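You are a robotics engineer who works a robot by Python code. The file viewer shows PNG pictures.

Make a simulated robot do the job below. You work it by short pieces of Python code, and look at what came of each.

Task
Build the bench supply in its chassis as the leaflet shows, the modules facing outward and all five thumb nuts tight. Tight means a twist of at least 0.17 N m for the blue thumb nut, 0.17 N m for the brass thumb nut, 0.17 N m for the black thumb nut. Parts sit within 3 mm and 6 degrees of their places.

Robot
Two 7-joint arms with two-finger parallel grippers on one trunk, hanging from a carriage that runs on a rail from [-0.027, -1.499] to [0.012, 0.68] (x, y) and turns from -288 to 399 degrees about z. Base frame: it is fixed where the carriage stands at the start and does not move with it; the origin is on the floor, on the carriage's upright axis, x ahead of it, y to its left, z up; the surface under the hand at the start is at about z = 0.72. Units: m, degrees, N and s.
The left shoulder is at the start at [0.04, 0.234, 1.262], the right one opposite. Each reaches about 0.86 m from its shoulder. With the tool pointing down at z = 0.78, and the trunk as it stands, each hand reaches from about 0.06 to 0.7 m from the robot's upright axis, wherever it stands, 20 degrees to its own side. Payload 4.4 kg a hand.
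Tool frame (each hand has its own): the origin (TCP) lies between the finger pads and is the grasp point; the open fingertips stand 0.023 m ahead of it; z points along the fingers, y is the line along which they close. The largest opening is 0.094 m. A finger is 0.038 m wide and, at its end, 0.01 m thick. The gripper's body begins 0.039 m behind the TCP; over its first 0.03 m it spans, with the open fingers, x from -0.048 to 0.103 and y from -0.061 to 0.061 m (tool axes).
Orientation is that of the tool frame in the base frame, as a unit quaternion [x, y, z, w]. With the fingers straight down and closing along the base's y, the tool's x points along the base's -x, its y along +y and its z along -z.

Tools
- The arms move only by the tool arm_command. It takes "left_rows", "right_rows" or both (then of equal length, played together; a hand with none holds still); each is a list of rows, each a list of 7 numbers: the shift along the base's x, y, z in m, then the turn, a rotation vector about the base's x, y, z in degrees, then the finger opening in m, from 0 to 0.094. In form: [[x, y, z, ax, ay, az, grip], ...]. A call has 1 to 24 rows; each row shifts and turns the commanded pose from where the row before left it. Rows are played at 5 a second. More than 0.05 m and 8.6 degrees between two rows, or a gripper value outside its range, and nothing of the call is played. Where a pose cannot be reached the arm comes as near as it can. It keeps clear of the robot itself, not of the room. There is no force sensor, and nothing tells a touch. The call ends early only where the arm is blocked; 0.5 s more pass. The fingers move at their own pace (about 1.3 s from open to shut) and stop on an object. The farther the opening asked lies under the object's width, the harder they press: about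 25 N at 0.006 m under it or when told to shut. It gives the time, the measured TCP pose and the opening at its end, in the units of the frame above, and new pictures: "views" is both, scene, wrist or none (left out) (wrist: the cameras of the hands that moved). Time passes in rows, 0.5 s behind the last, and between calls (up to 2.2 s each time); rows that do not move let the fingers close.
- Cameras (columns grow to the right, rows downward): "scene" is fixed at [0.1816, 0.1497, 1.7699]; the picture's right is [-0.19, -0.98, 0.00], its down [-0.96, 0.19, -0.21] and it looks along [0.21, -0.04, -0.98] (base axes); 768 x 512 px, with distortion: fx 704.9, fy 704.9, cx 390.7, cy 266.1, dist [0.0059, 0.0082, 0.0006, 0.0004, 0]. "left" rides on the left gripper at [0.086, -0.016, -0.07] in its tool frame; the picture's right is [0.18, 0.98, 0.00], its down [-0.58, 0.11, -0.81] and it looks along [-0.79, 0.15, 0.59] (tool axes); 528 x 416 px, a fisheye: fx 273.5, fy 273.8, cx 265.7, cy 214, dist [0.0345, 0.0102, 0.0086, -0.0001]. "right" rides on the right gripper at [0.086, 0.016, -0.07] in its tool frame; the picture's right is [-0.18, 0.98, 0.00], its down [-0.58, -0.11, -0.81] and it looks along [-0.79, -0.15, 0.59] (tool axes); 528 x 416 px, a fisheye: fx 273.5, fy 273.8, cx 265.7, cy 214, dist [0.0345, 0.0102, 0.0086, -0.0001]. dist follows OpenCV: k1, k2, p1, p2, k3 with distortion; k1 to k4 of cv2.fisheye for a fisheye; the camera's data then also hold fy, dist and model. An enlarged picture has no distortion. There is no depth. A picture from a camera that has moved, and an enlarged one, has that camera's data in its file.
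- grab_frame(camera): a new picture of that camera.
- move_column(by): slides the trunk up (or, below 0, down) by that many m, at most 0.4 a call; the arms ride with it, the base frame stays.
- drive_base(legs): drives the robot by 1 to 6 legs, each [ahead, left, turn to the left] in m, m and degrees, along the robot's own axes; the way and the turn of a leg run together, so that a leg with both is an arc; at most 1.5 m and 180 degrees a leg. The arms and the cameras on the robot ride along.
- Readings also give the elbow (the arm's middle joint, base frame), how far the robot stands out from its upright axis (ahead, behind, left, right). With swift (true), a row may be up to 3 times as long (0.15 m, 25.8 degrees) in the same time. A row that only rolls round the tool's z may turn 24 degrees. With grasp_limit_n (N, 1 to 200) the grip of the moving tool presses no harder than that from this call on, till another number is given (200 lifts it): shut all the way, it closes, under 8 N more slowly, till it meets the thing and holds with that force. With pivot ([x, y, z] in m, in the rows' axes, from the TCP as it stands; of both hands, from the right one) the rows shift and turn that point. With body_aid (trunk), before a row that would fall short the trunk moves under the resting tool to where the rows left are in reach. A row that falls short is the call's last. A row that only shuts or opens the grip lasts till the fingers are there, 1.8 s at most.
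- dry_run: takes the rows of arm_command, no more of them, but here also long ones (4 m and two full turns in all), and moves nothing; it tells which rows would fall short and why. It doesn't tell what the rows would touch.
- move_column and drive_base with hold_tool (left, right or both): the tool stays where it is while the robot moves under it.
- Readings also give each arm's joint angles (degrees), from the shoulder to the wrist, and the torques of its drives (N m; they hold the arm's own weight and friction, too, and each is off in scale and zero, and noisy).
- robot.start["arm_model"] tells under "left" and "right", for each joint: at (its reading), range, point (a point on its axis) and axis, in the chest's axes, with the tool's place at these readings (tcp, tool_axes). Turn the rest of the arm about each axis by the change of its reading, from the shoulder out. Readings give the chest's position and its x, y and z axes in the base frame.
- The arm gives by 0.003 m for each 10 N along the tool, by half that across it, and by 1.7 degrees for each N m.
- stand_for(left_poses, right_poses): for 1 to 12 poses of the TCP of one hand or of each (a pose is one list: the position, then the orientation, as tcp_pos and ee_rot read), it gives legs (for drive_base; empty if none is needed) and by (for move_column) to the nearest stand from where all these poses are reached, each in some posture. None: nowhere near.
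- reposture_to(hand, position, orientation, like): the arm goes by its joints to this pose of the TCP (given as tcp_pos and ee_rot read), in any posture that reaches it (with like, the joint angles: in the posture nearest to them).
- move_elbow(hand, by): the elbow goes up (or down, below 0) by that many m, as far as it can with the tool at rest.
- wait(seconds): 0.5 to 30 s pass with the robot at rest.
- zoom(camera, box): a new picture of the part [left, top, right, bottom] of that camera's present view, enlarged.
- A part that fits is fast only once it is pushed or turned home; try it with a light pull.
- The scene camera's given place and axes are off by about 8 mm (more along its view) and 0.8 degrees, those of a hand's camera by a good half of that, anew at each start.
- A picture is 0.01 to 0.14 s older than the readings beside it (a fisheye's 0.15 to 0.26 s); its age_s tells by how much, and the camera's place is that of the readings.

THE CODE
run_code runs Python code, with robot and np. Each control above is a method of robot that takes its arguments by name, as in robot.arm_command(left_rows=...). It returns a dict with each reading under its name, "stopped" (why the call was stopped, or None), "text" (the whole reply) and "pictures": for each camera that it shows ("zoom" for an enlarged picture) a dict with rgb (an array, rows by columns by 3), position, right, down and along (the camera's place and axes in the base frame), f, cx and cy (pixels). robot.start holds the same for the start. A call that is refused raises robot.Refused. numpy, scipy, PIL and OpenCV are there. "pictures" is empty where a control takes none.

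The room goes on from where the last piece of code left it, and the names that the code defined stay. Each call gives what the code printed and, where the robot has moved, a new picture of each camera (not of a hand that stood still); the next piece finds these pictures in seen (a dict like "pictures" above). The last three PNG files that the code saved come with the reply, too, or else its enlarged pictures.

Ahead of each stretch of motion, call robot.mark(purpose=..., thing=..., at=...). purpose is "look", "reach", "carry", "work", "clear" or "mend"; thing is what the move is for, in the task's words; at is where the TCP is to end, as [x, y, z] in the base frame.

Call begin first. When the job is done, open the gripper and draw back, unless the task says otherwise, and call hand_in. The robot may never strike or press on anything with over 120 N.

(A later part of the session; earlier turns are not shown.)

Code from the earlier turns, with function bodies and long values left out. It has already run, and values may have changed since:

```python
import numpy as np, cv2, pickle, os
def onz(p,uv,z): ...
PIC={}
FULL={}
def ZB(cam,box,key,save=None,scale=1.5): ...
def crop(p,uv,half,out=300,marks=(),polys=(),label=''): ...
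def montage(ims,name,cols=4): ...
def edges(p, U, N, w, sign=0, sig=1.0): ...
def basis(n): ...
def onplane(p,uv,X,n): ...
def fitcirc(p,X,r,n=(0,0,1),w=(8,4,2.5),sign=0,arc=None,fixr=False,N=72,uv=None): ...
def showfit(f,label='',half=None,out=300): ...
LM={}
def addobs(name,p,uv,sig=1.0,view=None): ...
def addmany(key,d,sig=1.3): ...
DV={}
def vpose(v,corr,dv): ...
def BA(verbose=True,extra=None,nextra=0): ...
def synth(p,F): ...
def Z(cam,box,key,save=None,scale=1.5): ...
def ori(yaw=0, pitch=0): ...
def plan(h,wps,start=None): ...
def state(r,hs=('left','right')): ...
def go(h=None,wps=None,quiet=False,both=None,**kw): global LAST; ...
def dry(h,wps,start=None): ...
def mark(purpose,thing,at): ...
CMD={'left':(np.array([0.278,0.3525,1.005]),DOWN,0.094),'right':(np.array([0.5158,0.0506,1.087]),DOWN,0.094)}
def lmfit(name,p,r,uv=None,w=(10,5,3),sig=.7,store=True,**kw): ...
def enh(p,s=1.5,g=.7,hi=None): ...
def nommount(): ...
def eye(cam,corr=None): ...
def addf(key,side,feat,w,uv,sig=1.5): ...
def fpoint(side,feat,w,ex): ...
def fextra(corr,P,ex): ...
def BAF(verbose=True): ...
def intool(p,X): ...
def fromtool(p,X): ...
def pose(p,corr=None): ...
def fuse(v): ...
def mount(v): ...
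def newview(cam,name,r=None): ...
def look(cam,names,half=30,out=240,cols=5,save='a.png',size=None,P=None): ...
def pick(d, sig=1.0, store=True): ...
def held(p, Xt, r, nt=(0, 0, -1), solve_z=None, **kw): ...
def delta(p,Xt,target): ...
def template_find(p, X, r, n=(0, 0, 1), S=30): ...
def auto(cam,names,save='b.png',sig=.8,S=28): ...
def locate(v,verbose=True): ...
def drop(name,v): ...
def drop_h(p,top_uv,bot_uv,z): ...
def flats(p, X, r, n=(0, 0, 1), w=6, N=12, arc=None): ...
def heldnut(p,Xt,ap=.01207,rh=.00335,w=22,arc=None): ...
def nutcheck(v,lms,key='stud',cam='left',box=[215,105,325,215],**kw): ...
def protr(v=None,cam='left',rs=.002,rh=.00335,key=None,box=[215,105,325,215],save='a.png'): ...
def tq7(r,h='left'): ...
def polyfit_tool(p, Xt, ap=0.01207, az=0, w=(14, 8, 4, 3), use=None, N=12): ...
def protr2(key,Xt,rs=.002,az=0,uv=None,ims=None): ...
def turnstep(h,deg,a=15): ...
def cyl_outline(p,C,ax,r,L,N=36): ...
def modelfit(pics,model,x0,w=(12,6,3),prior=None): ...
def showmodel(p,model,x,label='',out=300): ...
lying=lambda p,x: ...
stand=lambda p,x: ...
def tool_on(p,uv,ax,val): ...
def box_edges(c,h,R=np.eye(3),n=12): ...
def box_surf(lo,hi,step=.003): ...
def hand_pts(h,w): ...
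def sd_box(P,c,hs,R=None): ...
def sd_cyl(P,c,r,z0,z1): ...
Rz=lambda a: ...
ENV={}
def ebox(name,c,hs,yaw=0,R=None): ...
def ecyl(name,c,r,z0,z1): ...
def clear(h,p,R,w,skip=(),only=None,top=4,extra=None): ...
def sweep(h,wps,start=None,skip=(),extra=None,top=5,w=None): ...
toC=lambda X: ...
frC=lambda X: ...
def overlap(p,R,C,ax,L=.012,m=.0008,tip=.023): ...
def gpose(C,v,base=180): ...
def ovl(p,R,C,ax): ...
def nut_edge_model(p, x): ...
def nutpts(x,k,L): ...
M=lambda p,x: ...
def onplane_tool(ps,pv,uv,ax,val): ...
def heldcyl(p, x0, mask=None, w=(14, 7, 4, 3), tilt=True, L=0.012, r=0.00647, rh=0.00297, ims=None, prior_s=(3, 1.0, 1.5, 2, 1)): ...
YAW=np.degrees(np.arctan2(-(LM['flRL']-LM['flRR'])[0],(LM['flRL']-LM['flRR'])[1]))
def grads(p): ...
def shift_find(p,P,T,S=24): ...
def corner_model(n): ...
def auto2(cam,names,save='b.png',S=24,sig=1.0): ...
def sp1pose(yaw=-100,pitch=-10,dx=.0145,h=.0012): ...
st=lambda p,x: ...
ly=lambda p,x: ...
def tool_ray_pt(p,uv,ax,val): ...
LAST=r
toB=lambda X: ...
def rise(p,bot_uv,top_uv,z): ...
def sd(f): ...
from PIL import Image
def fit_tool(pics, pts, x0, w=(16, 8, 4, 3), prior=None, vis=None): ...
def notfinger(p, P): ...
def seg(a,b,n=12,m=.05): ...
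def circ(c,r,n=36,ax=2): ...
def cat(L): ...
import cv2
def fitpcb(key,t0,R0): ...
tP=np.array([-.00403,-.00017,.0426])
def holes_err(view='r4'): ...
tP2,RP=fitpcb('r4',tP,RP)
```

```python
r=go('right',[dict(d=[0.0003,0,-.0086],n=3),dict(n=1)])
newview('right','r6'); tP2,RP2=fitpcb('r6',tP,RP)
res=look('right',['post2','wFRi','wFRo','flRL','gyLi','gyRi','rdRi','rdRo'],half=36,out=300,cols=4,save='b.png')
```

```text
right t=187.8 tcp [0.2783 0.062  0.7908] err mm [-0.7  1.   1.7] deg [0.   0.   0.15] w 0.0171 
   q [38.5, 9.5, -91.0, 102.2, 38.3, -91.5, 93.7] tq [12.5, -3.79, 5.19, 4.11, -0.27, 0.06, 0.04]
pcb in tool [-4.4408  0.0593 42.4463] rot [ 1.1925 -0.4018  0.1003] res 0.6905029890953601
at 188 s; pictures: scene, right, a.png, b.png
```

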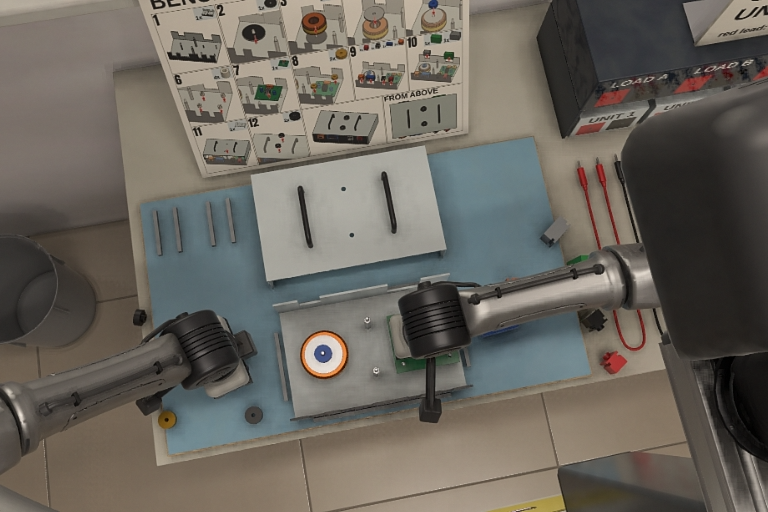

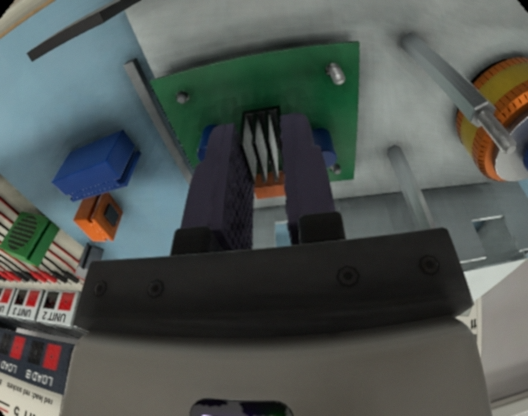

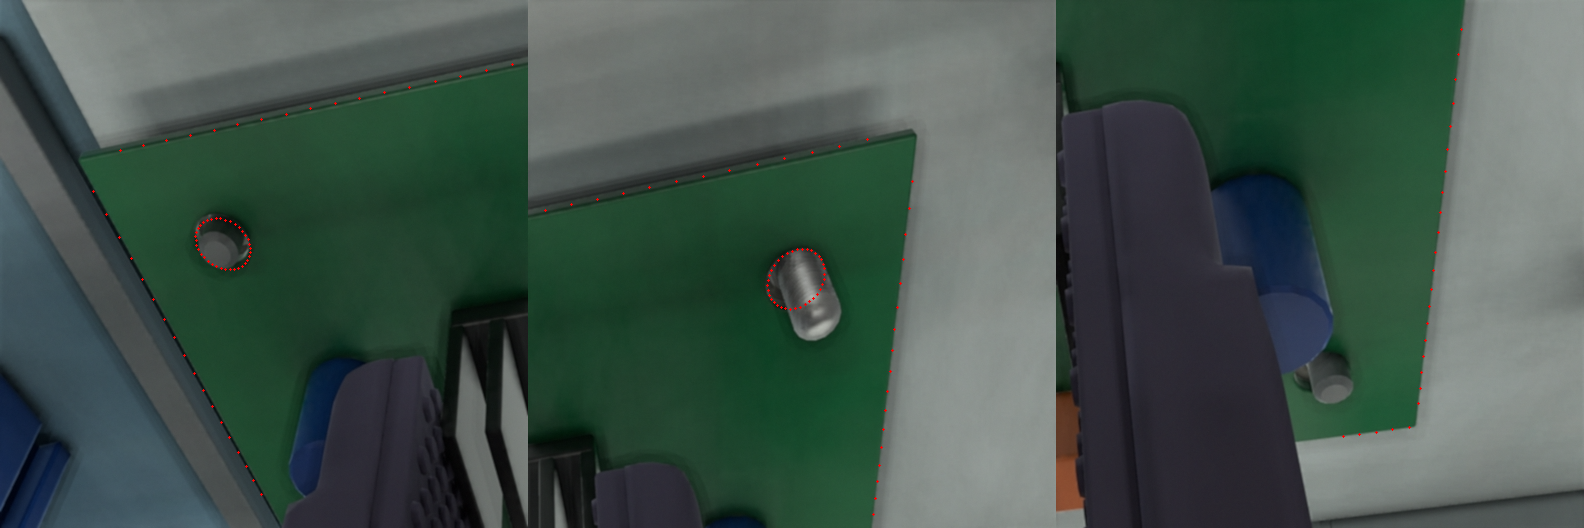

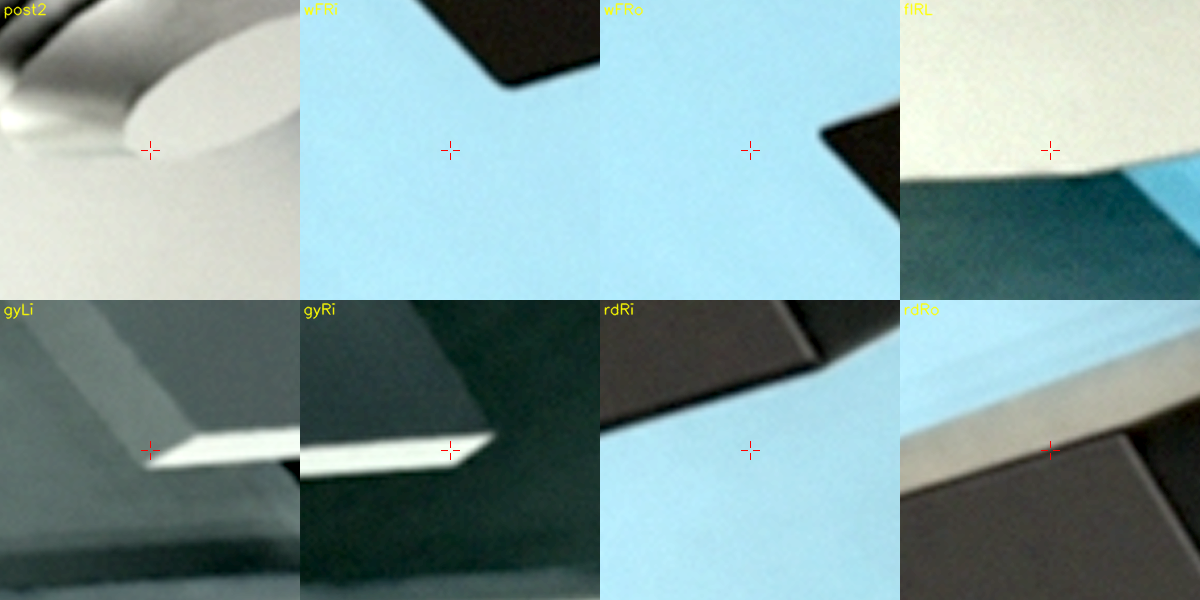

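```python
pick({'post2':(222,88),'wFRi':(509,90),'wFRo':(818,132),'gyLi':(196,434),'gyRi':(497,433),'rdRi':(823,367),'rdRo':(1127,430)})
locate('r6'); holes_err()
print('board top',toC(fromtool(FULL['right'],tP))*1000)
ZB('right',[50,100,170,220],'r6_blue',scale=2); ZB('right',[0,185,110,290],'r6_green',scale=2); ZB('right',[60,170,150,280],'r6_or',scale=2)
Image.fromarray(np.hstack([cv2.resize(PIC[k]['rgb'],(600,600)) for k in ['r6_blue','r6_or','r6_green']])).save('a.png')
```

```text
locate r6 [ 0.3444 -1.0874  0.7078] [ 0.0112 -0.1094 -0.0045] res [0.9 1.9 2.1 0.5 1.  1.9 2.2]
s_rl hole-stud [ 0.77 -0.46 -4.12]
s_rr hole-stud [  0.7   -0.84 -11.01]
s_fl hole-stud [  0.63  -0.34 -11.2 ]
s_fr hole-stud [ 0.44 -0.79 -4.42]
board top [  0.9616 -74.5635  14.5663]
at 188 s; pictures: a.png
```

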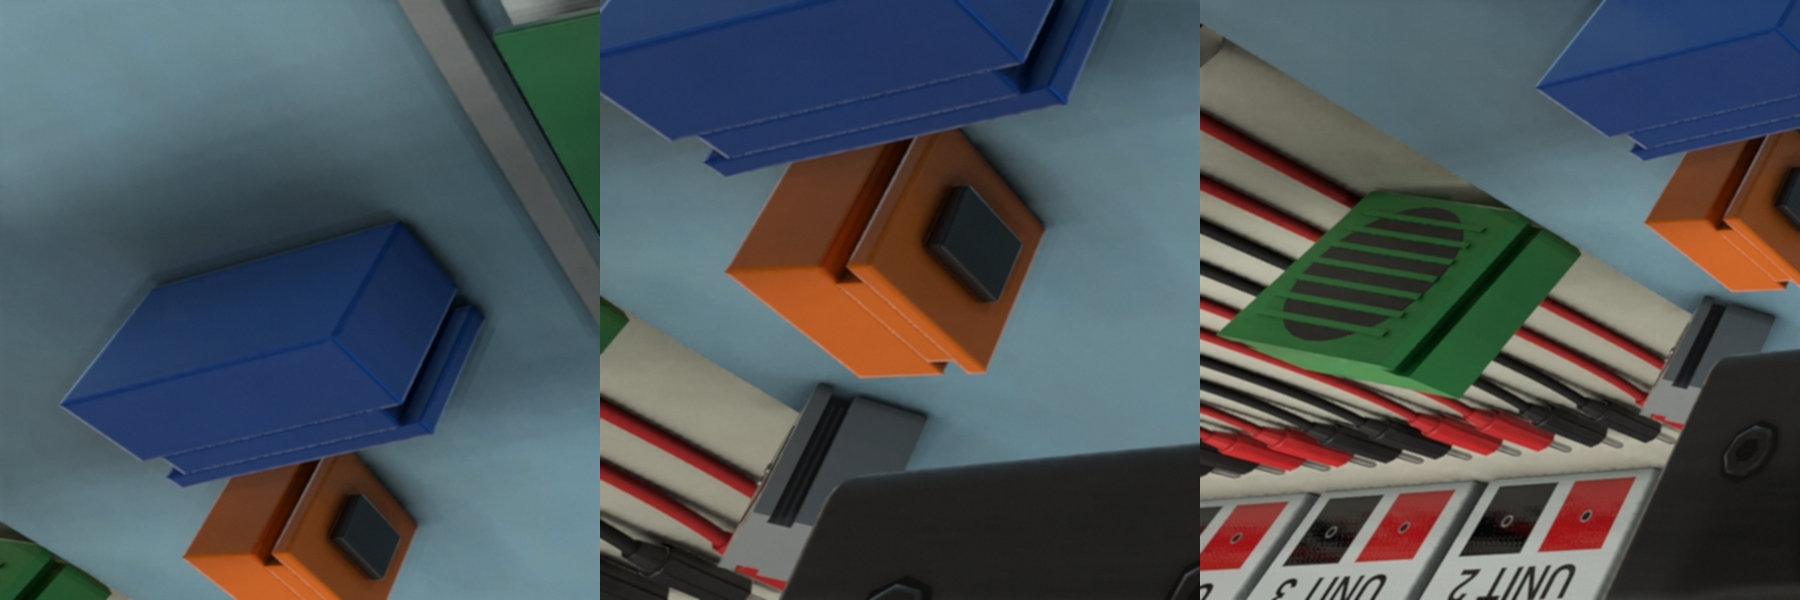

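```python
a=ZB('scene',[565,295,655,385],'s_rb',scale=2.5,save='a.png'); print(a['rgb'].shape)
print([k for k in PIC if k.startswith('s')][:60]); print([k for k in PIC if k.startswith('r')])
```

```text
(1280, 1920, 3)
['sf', 's_chL', 's_chR', 's_parts', 's_pcb', 's0_nuts', 's1_bk2', 's1_nuts', 's_tor', 's_tor2', 's_sp', 's_leaf', 's_rh', 's_lh', 's_lh2', 's0_hRL', 's0_hRR', 's0_hFR', 's0_hFL', 's0_lidH1', 's0_lidH2', 's_pcb2', 's_rb']
['r_parts', 'r_pcb', 'r1_hRL', 'r1_hRR', 'r1_hFR', 'r1_hFL', 'r1_lidH1', 'r2_pcb', 'r2_hFR', 'r2_hFL', 'r2_pFR', 'r2_pFL', 'r2_pRL', 'r2_matRR', 'r2_lfBR', 'r2_lfBRi', 'r2_mid', 'r3_pcb', 'r3a', 'r3b', 'r3c', 'r4a', 'r4b', 'r4c', 'r4_blue', 'r4_green', 'r4_or', 'r4_post2', 'r4_stud', 'r4_wFRi', 'r4_wFRo', 'r4_flRL', 'r4_wRLi', 'r4_gyLi', 'r4_gyRi', 'r4_rdRi', 'r4_rdRo', 'r5a', 'r5b', 'r5c', 'r6a', 'r6b', 'r6c', 'r6_post2', 'r6_wFRi', 'r6_wFRo', 'r6_flRL', 'r6_gyLi', 'r6_gyRi', 'r6_rdRi', 'r6_rdRo', 'r6_blue', 'r6_green', 'r6_or']
at 188 s; pictures: a.png
```

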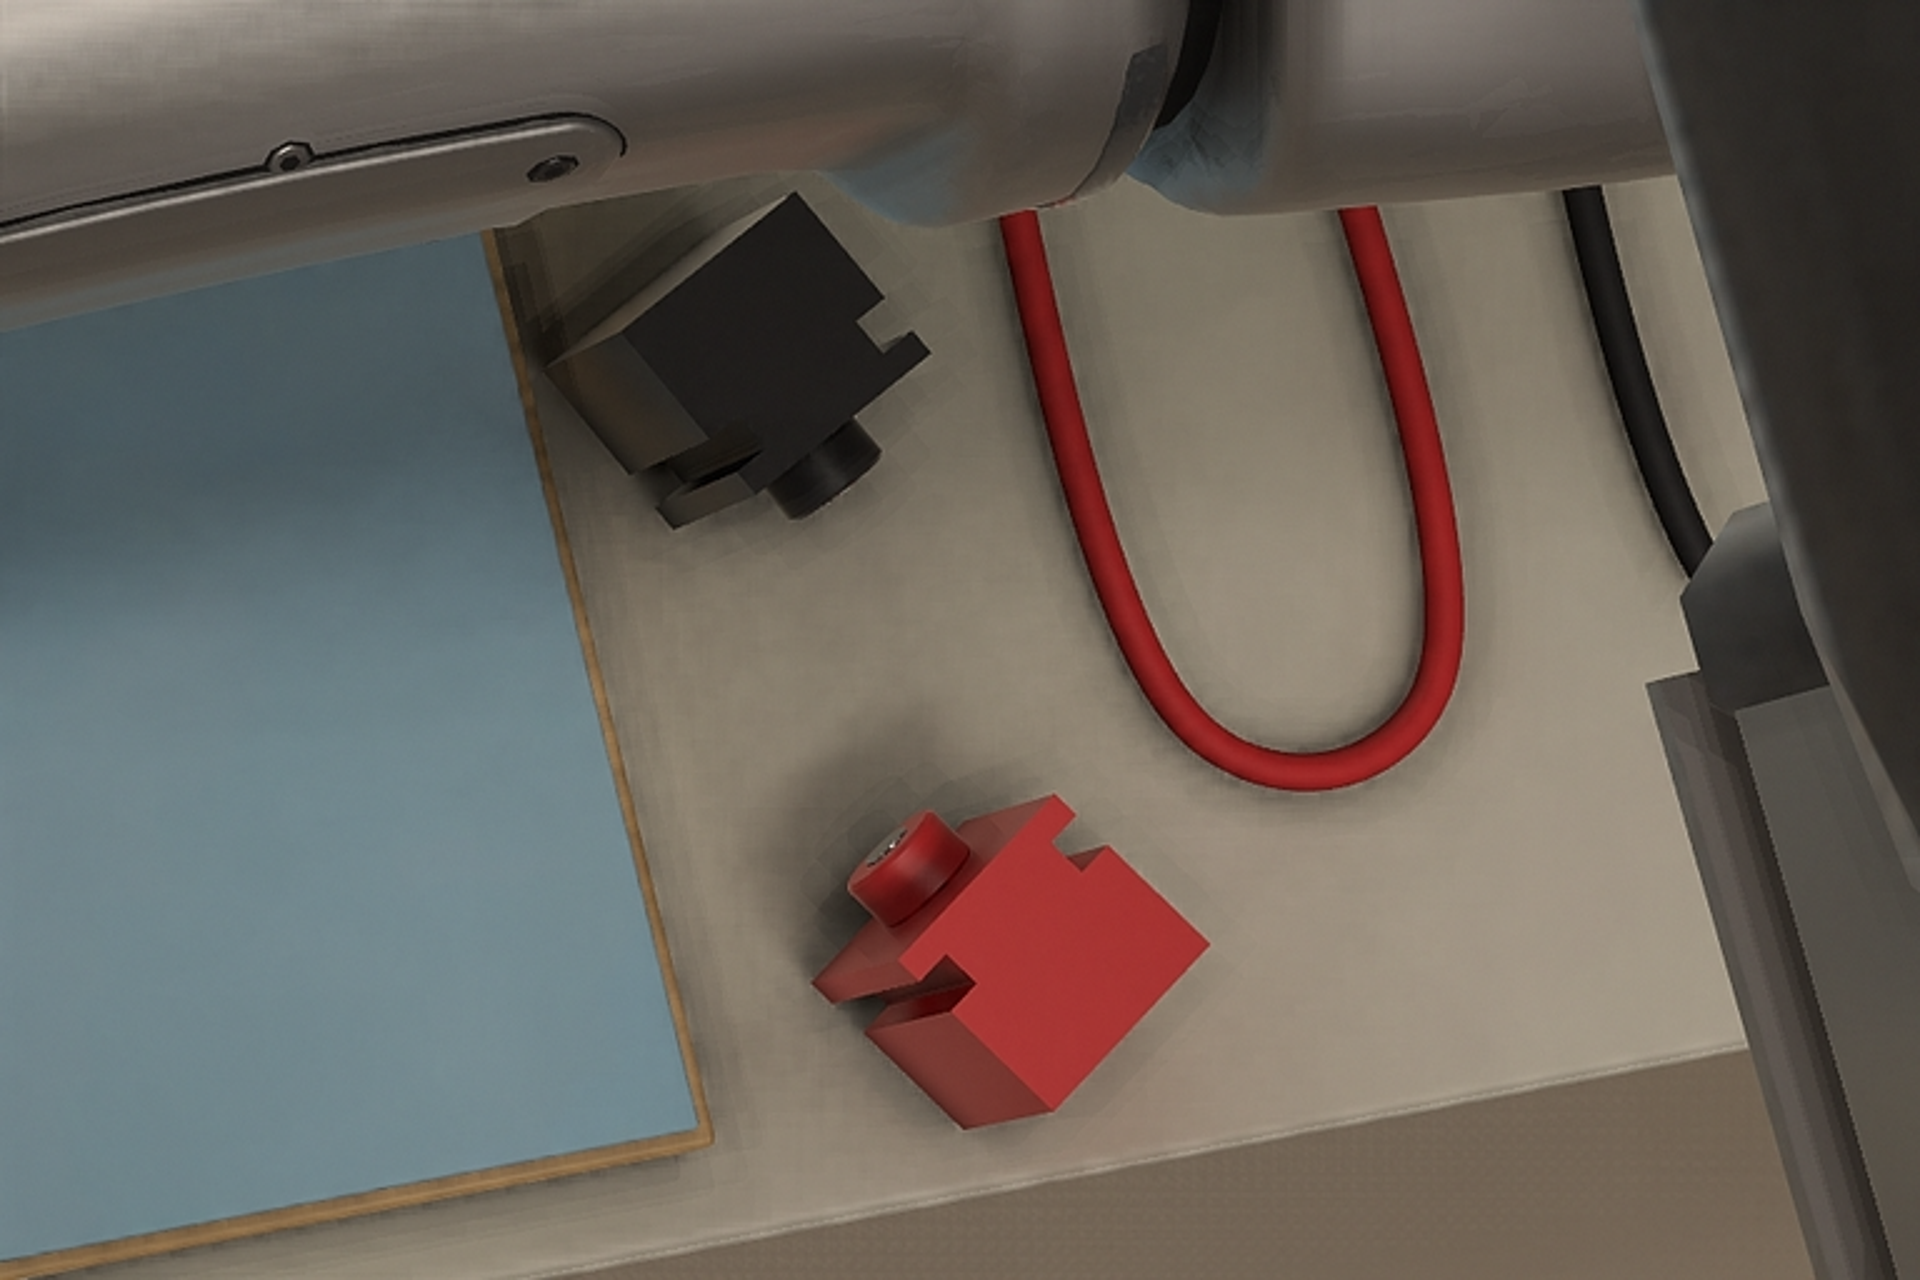

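```python
ZT=.7190
def modmeas(p,top,pairs,z0):
    hs=[rise(p,b,t,z0) for b,t in pairs]; h=np.mean(hs); X=onz(p,top,z0+h)
    print('heights',np.round(hs,4)*1000); return X,h
X,h=modmeas(a,[(1056,795),(899,960),(1076,815),(919,979),(1053,841),(1084,870),(948,956),(976,984),(1109,846),(952,1008),(1210,944),(1053,1111)],[((965,1129),(1053,1111)),((811,984),(899,960)),((865,1031),(952,1008))],ZT)
def modframe(X):
    # X[0],X[1]: outer flange corners; X[-2],X[-1]: back corners (same sides)
    n=(X[0]+X[1]-X[-2]-X[-1]); n/=np.linalg.norm(n); u=(X[0]-X[1]+X[-2]-X[-1]); u/=np.linalg.norm(u)
    az1=np.degrees(np.arctan2(n[1],n[0])); m=np.array([-u[1],u[0]]); m*=np.sign(m@n[:2]); az2=np.degrees(np.arctan2(m[1],m[0]))
    c=(X[0]+X[1])/2; print('face centre top',c,'face az',round(az1,1),round(az2,1)); print((((X-c)@Rz(az2))*1000).round(1)[:,:2].tolist()); return c,az2
RED=modframe(X)
X,h=modmeas(a,[(931,352),(756,493),(913,331),(739,472),(882,298),(708,438),(795,192),(621,332)],[((546,368),(621,332)),((629,475),(708,438)),((674,530),(756,493))],ZT)
BLK=modframe(X)
```

```text
heights [27.7 29.2 28.4]
face centre top [ 0.203  -0.1996  0.7474] face az 32.5 32.7
[[-0.0, -11.9], [0.0, 11.9], [-2.8, -11.9], [-2.7, 11.9], [-2.9, -8.2], [-7.1, -8.3], [-3.2, 8.1], [-7.0, 8.1], [-7.2, -11.9], [-7.0, 11.7], [-21.0, -11.9], [-21.0, 12.0]]
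heights [27.3 28.3 28.9]
face centre top [ 0.2505 -0.1986  0.7471] face az -153.7 -154.0
[[0.0, 11.9], [-0.0, -11.9], [-2.7, 11.9], [-2.7, -11.9], [-7.2, 11.6], [-7.3, -12.1], [-21.0, 11.8], [-20.9, -12.0]]
at 188 s; pictures: none, as the robot has not moved
```

```python
h=heldnut(PIC['l56_nut'],[0,0,.019],rh=.00285); tN=h['t']
SRR=LM['s_rr'].copy(); SFL=LM['s_fl'].copy()
PC=frC([.0009,-.0745,.0146]); ZP=PC[2]
def onB(x,y,z=0): return PC+Rz(YAW)@np.array([x,y,z])
ebox('pcb',onB(0,0,-.0008),(.042,.046,.0008),YAW); ebox('sink',onB(-.0033,0,.0127),(.0121,.009,.0127),YAW); ebox('conn',onB(.0324,0,.0052),(.005,.0127,.0052),YAW)
ecyl('cap1',onB(.006,.026)[:2],.006,ZP,ZP+.0178); ecyl('cap2',onB(-.006,-.026)[:2],.006,ZP,ZP+.0178)
ENV.pop('br1',None)
azR=RED[1]; cR=RED[0]-.0105*np.array([np.cos(np.radians(azR)),np.sin(np.radians(azR)),0]); HR=cR+[0,0,.018+.02]
pR=CMD['right'][0]; pL=CMD['left'][0]
wr=[dict(g=.025,n=1),dict(d=[0,0,.022],n=1),dict(p=[pR[0]-.004,pR[1]-.02,.84],R=ori(-6),n=1),dict(p=[HR[0]+.008,HR[1]+.025,.83],R=ori(azR-90+4),g=.034),dict(p=HR+[0,0,.02],R=ori(azR-90),n=1),dict(p=HR,n=1)]
RN=ori(YAW+90); HN=np.r_[SRR[:2],SRR[2]+.006+.013]-RN.apply(tN)
wl=[dict(n=1),dict(d=[0,0,.035],n=1),dict(p=[pL[0],pL[1]-.01,.84],R=ori(-68.5),n=1),dict(p=[.305,.26,.868],R=ori(-45)),dict(p=[.308,.15,.868],R=ori(20)),dict(p=[HN[0],HN[1]+.03,.865],R=ori(73)),dict(p=[HN[0],HN[1],.845],R=RN),dict(p=HN,v=.025),dict(n=2)]
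nutload=box_surf(tN+[-.012,-.012,0],tN+[.012,.012,.013])
sweep('right',wr,skip=('sink','cap1','cap2'),top=4); sweep('left',wl,extra=nutload,w=.023,skip=('mat','wood','table'),top=8)
print(HN,HR); dry('right',wr); dry('left',wl+[dict(d=[0,0,-.012]),dict(spin=-330,a=24)])
```

```text
nut top in tool [-0.0008  0.0001  0.0193] hole d 5.73 centres differ [-0.01  0.    0.  ] flat az 14.7 res 0.016
[(13.5, 'finger', 'conn', 0), (14.0, 'finger', 's_fl', 0), (16.5, 'finger', 's_rr', 0), (17.0, 'finger', 'pcb', 0)] rows 11
[(6.1, 'finger', 'sink', 25), (7.2, 'load', 's_rr', 25), (10.9, 'load', 'conn', 25), (11.0, 'finger', 'cap2', 25), (14.9, 'load', 'sink', 25), (15.6, 'finger', 'conn', 25), (17.1, 'load', 'pcb', 25), (17.3, 'load', 'cap2', 25)] rows 28
[0.3111 0.0262 0.7975] [ 0.1942 -0.2052  0.7854]
every row is in reach
left hand would fall short: row 6, 7, 8, 9, 10, 11 (row 6: the arm would meet the other arm; short by 0.096 m and 54.0 degrees; the last pose is in reach with the trunk moved by -0.25 m; with body_aid the robot looks for a place from which the rows are in reach)
at 188 s; pictures: scene
```

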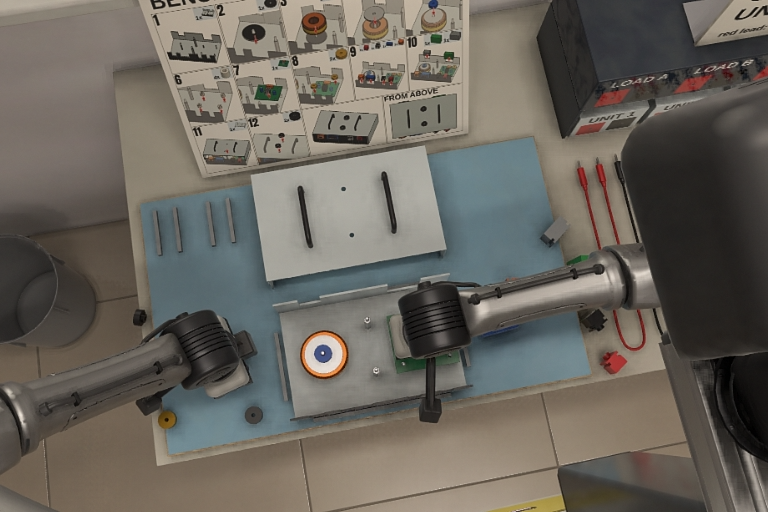

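```python
mark('clear','circuit board',HR)
r=go('right',wr+[dict(n=1)])
newview('right','r7')
Image.fromarray(FULL['right']['rgb']).resize((1056,832),Image.LANCZOS).save('b.png')
a=ZB('scene',[385,295,475,385],'s_pcb3',scale=1.5,save='a.png')
a2=ZB('scene',[465,265,555,355],'s_ob',scale=2.5,save='c.png')
a3=ZB('scene',[530,205,630,295],'s_gg',scale=2.5)
dry('left',wl+[dict(d=[0,0,-.012]),dict(spin=-330,a=24)])
```

```text
right t=190.7 tcp [ 0.1941 -0.2053  0.7858] err mm [-0.1 -0.1  0.4] deg [0.   0.   0.19] w 0.0344 
   q [16.2, 52.9, -78.3, 130.8, 25.6, -81.7, 135.5] tq [6.21, 8.09, 3.08, 6.75, 0.29, 0.05, -0.03]
every row is in reach
at 191 s; pictures: scene, right, b.png, a.png, c.png
```

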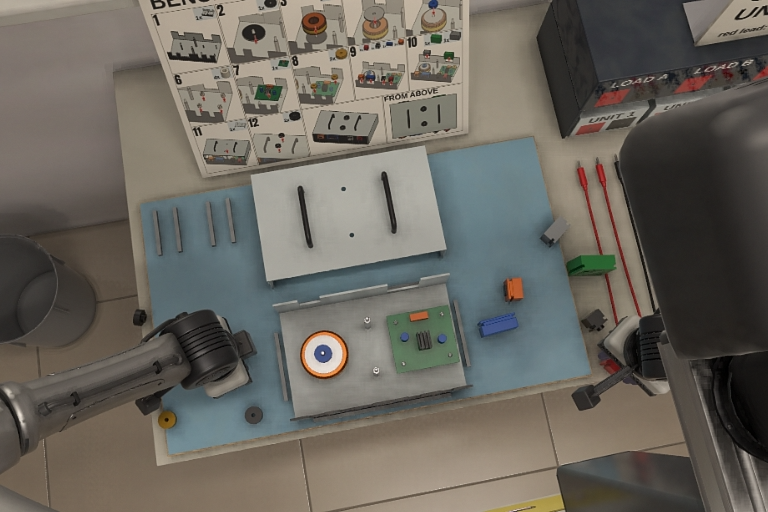

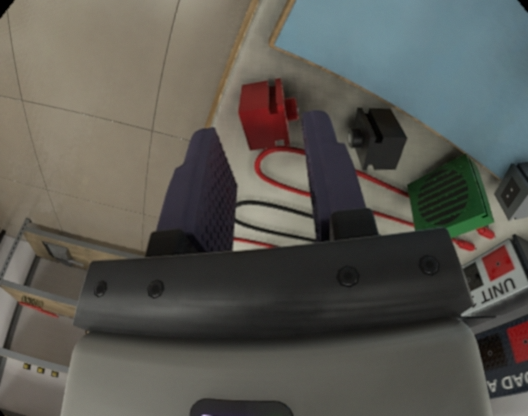

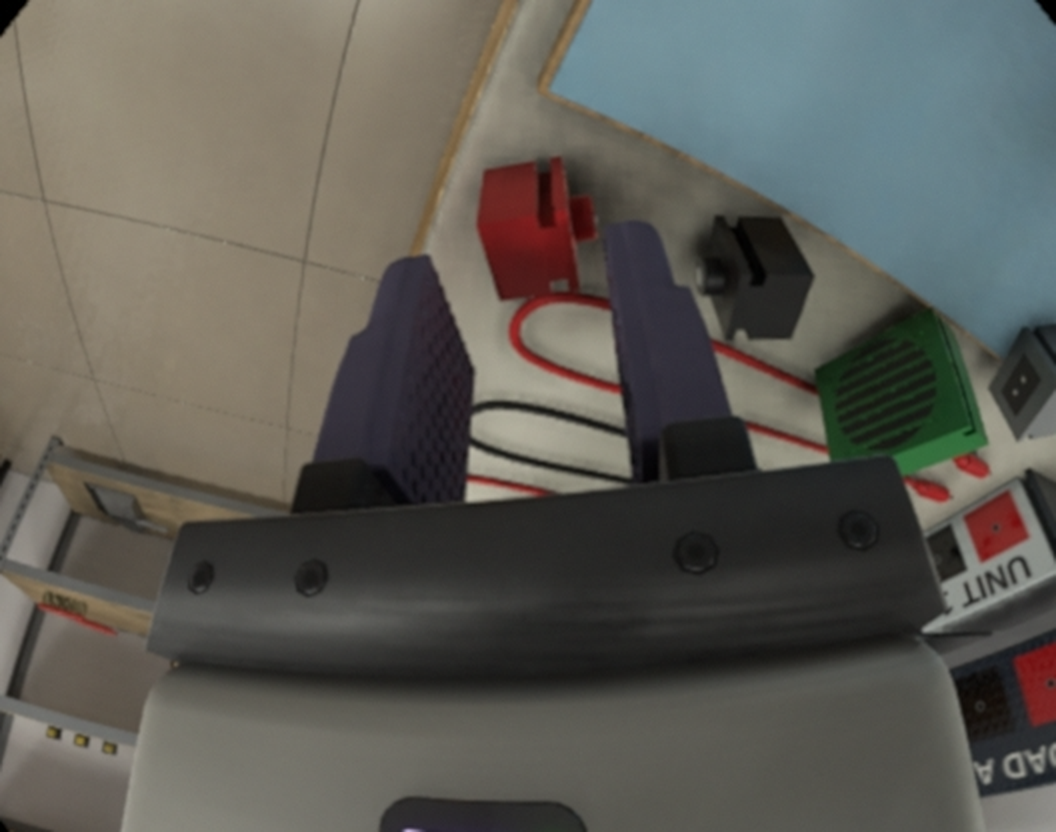

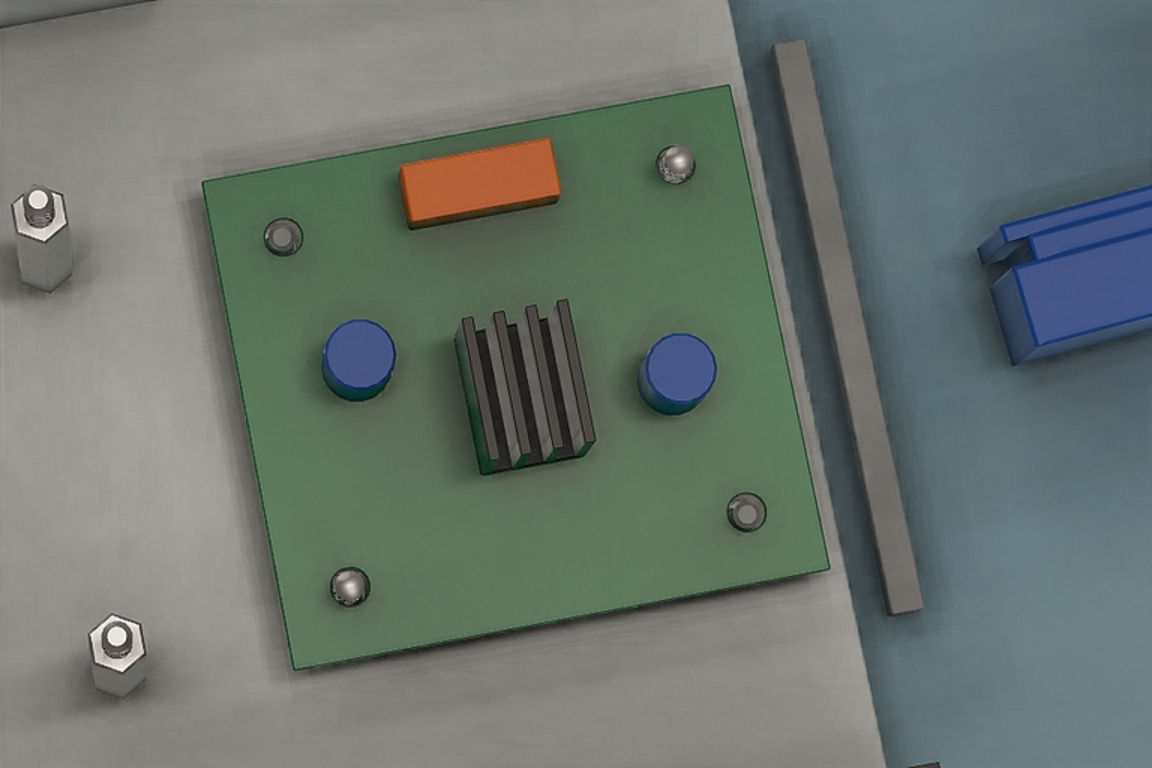

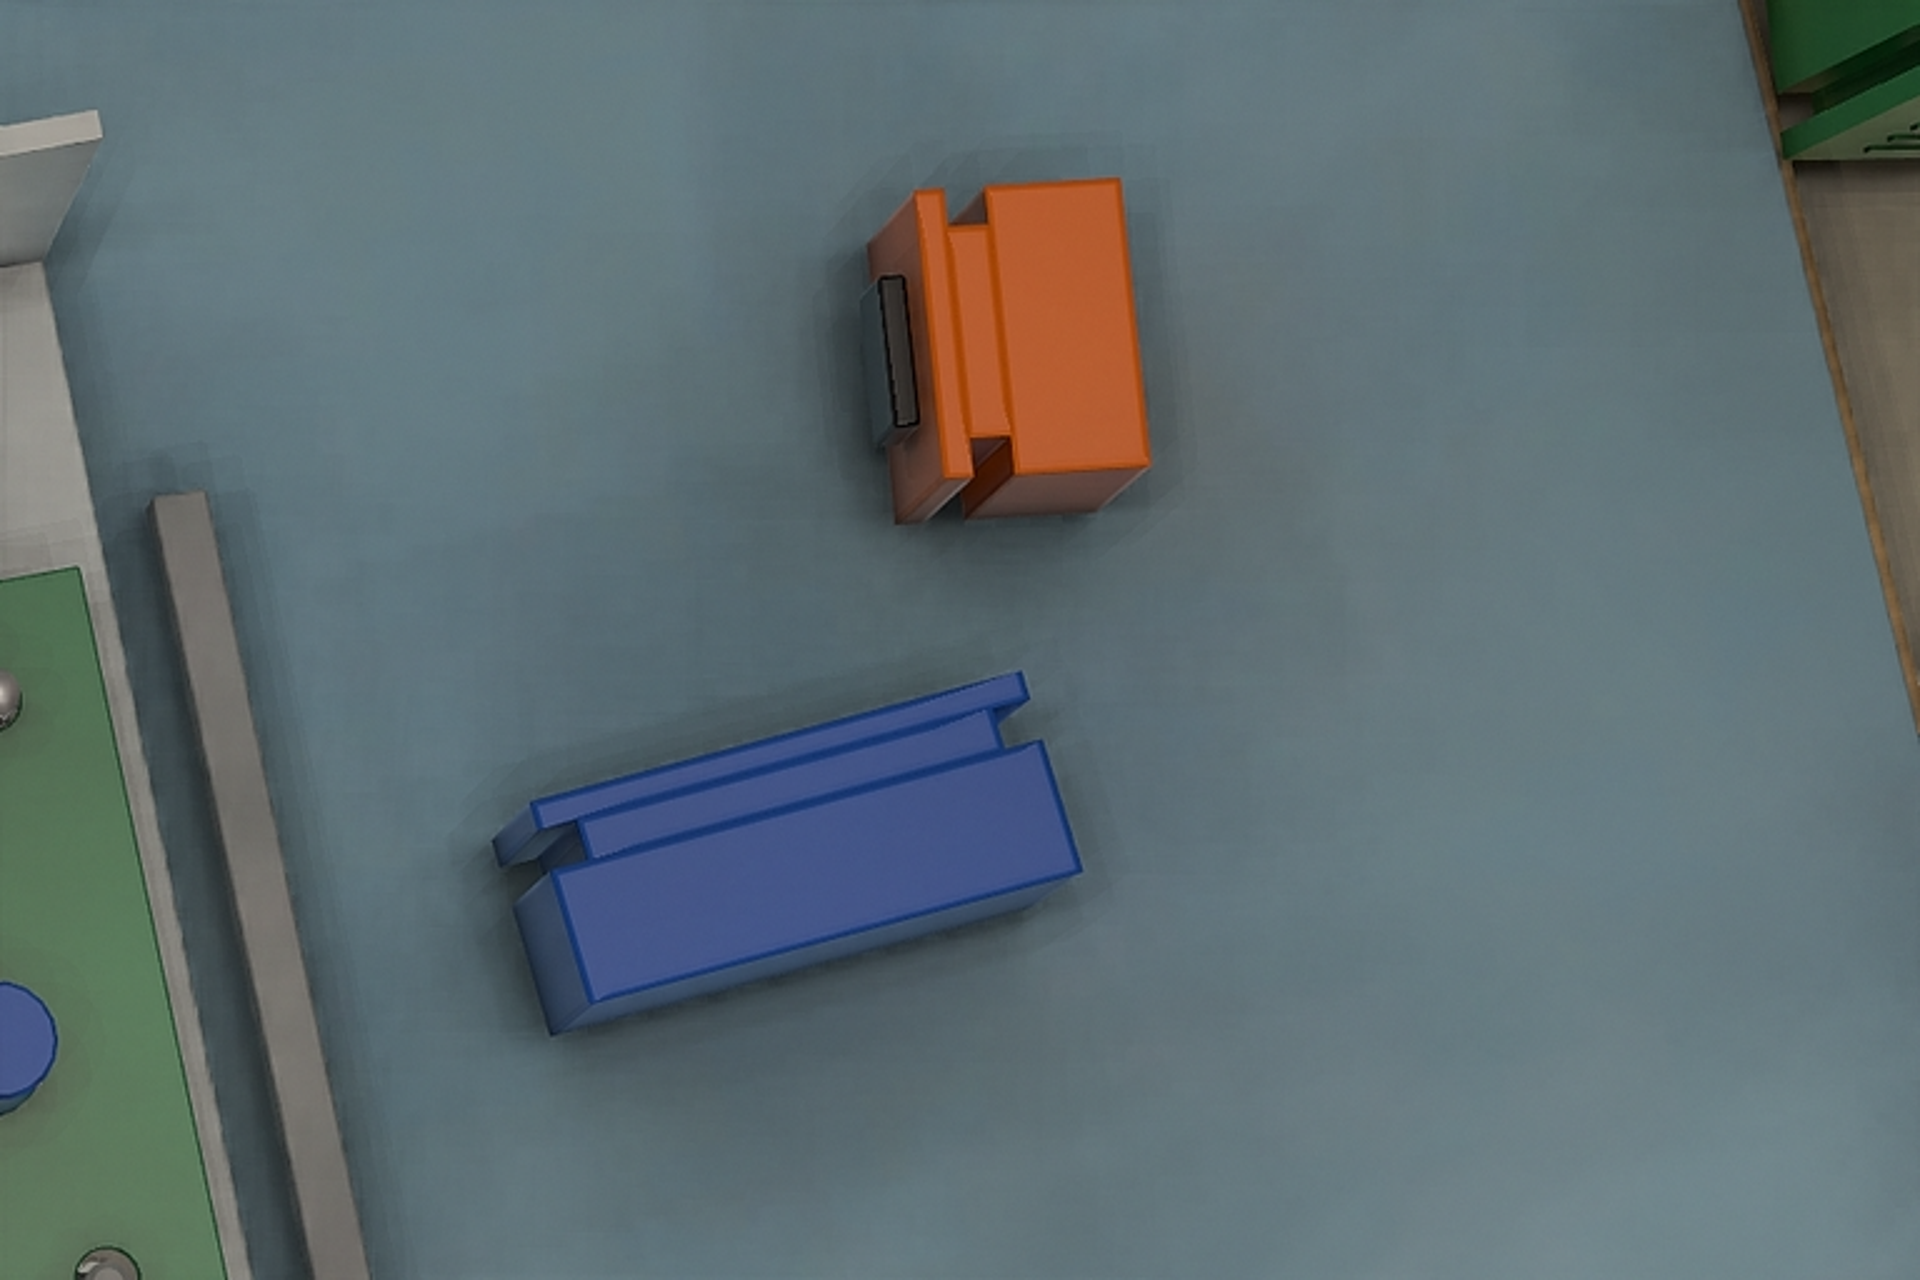

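```python
ZM=.7312
X,h=modmeas(a2,[(915,190),(945,480),(944,189),(974,478),(947,226),(988,224),(971,438),(1010,436),(985,185),(1014,475),(1121,178),(1151,467)],[((895,525),(945,480)),((1095,513),(1151,467)),((965,520),(1014,475)),((866,244),(915,190))],ZM)
ORG=modframe(X)
X,h=modmeas(a2,[(1022,670),(530,801),(1030,698),(538,829),(993,709),(1004,748),(579,821),(589,860),(1044,739),(550,871),(1083,872),(591,1004)],[((552,1036),(591,1004)),((513,906),(550,871)),((492,842),(530,801))],ZM)
BLU=modframe(X)
print([(toC(onz(a,uv,ZP))*1000).round(1) for uv in [(202,182),(730,85),(830,570),(294,670)]])
Image.fromarray(a3['rgb']).save('a.png')
p=ZB('right',[220,60,320,160],'r7_red',scale=2,save='b.png')
ZB('right',[335,90,425,180],'r7_blk',scale=2); ZB('right',[395,140,515,260],'r7_green',scale=2); ZB('right',[438,140,528,230],'r7_grey',scale=2)
Image.fromarray(np.hstack([cv2.resize(PIC[k]['rgb'],(640,640)) for k in ['r7_blk','r7_green','r7_grey']])).save('c.png')
```

```text
heights [28.3 28.7 27.4 28.8]
face centre top [ 0.3276 -0.0746  0.7595] face az 82.1 82.0
[[0.0, -15.0], [-0.0, 15.0], [-2.9, -15.0], [-3.0, 15.0], [-2.9, -11.1], [-7.1, -11.1], [-3.1, 10.9], [-7.1, 10.9], [-7.2, -15.1], [-7.1, 15.0], [-21.2, -15.0], [-21.1, 15.0]]
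heights [27.6 27.2 29.4]
face centre top [ 0.2907 -0.0496  0.7593] face az 3.3 3.4
[[-0.0, -26.0], [0.0, 26.0], [-2.9, -25.9], [-2.9, 26.0], [-3.1, -22.0], [-7.1, -21.9], [-3.2, 21.8], [-7.3, 22.0], [-7.3, -26.1], [-7.3, 26.1], [-21.2, -25.9], [-21.2, 25.9]]
[array([ 42.3, -28.8,  14.6]), array([  42.4, -120.4,   14.6]), array([ -41.2, -120.4,   14.6]), array([-41.2, -29. ,  14.6])]
at 191 s; pictures: a.png, b.png, c.png
```

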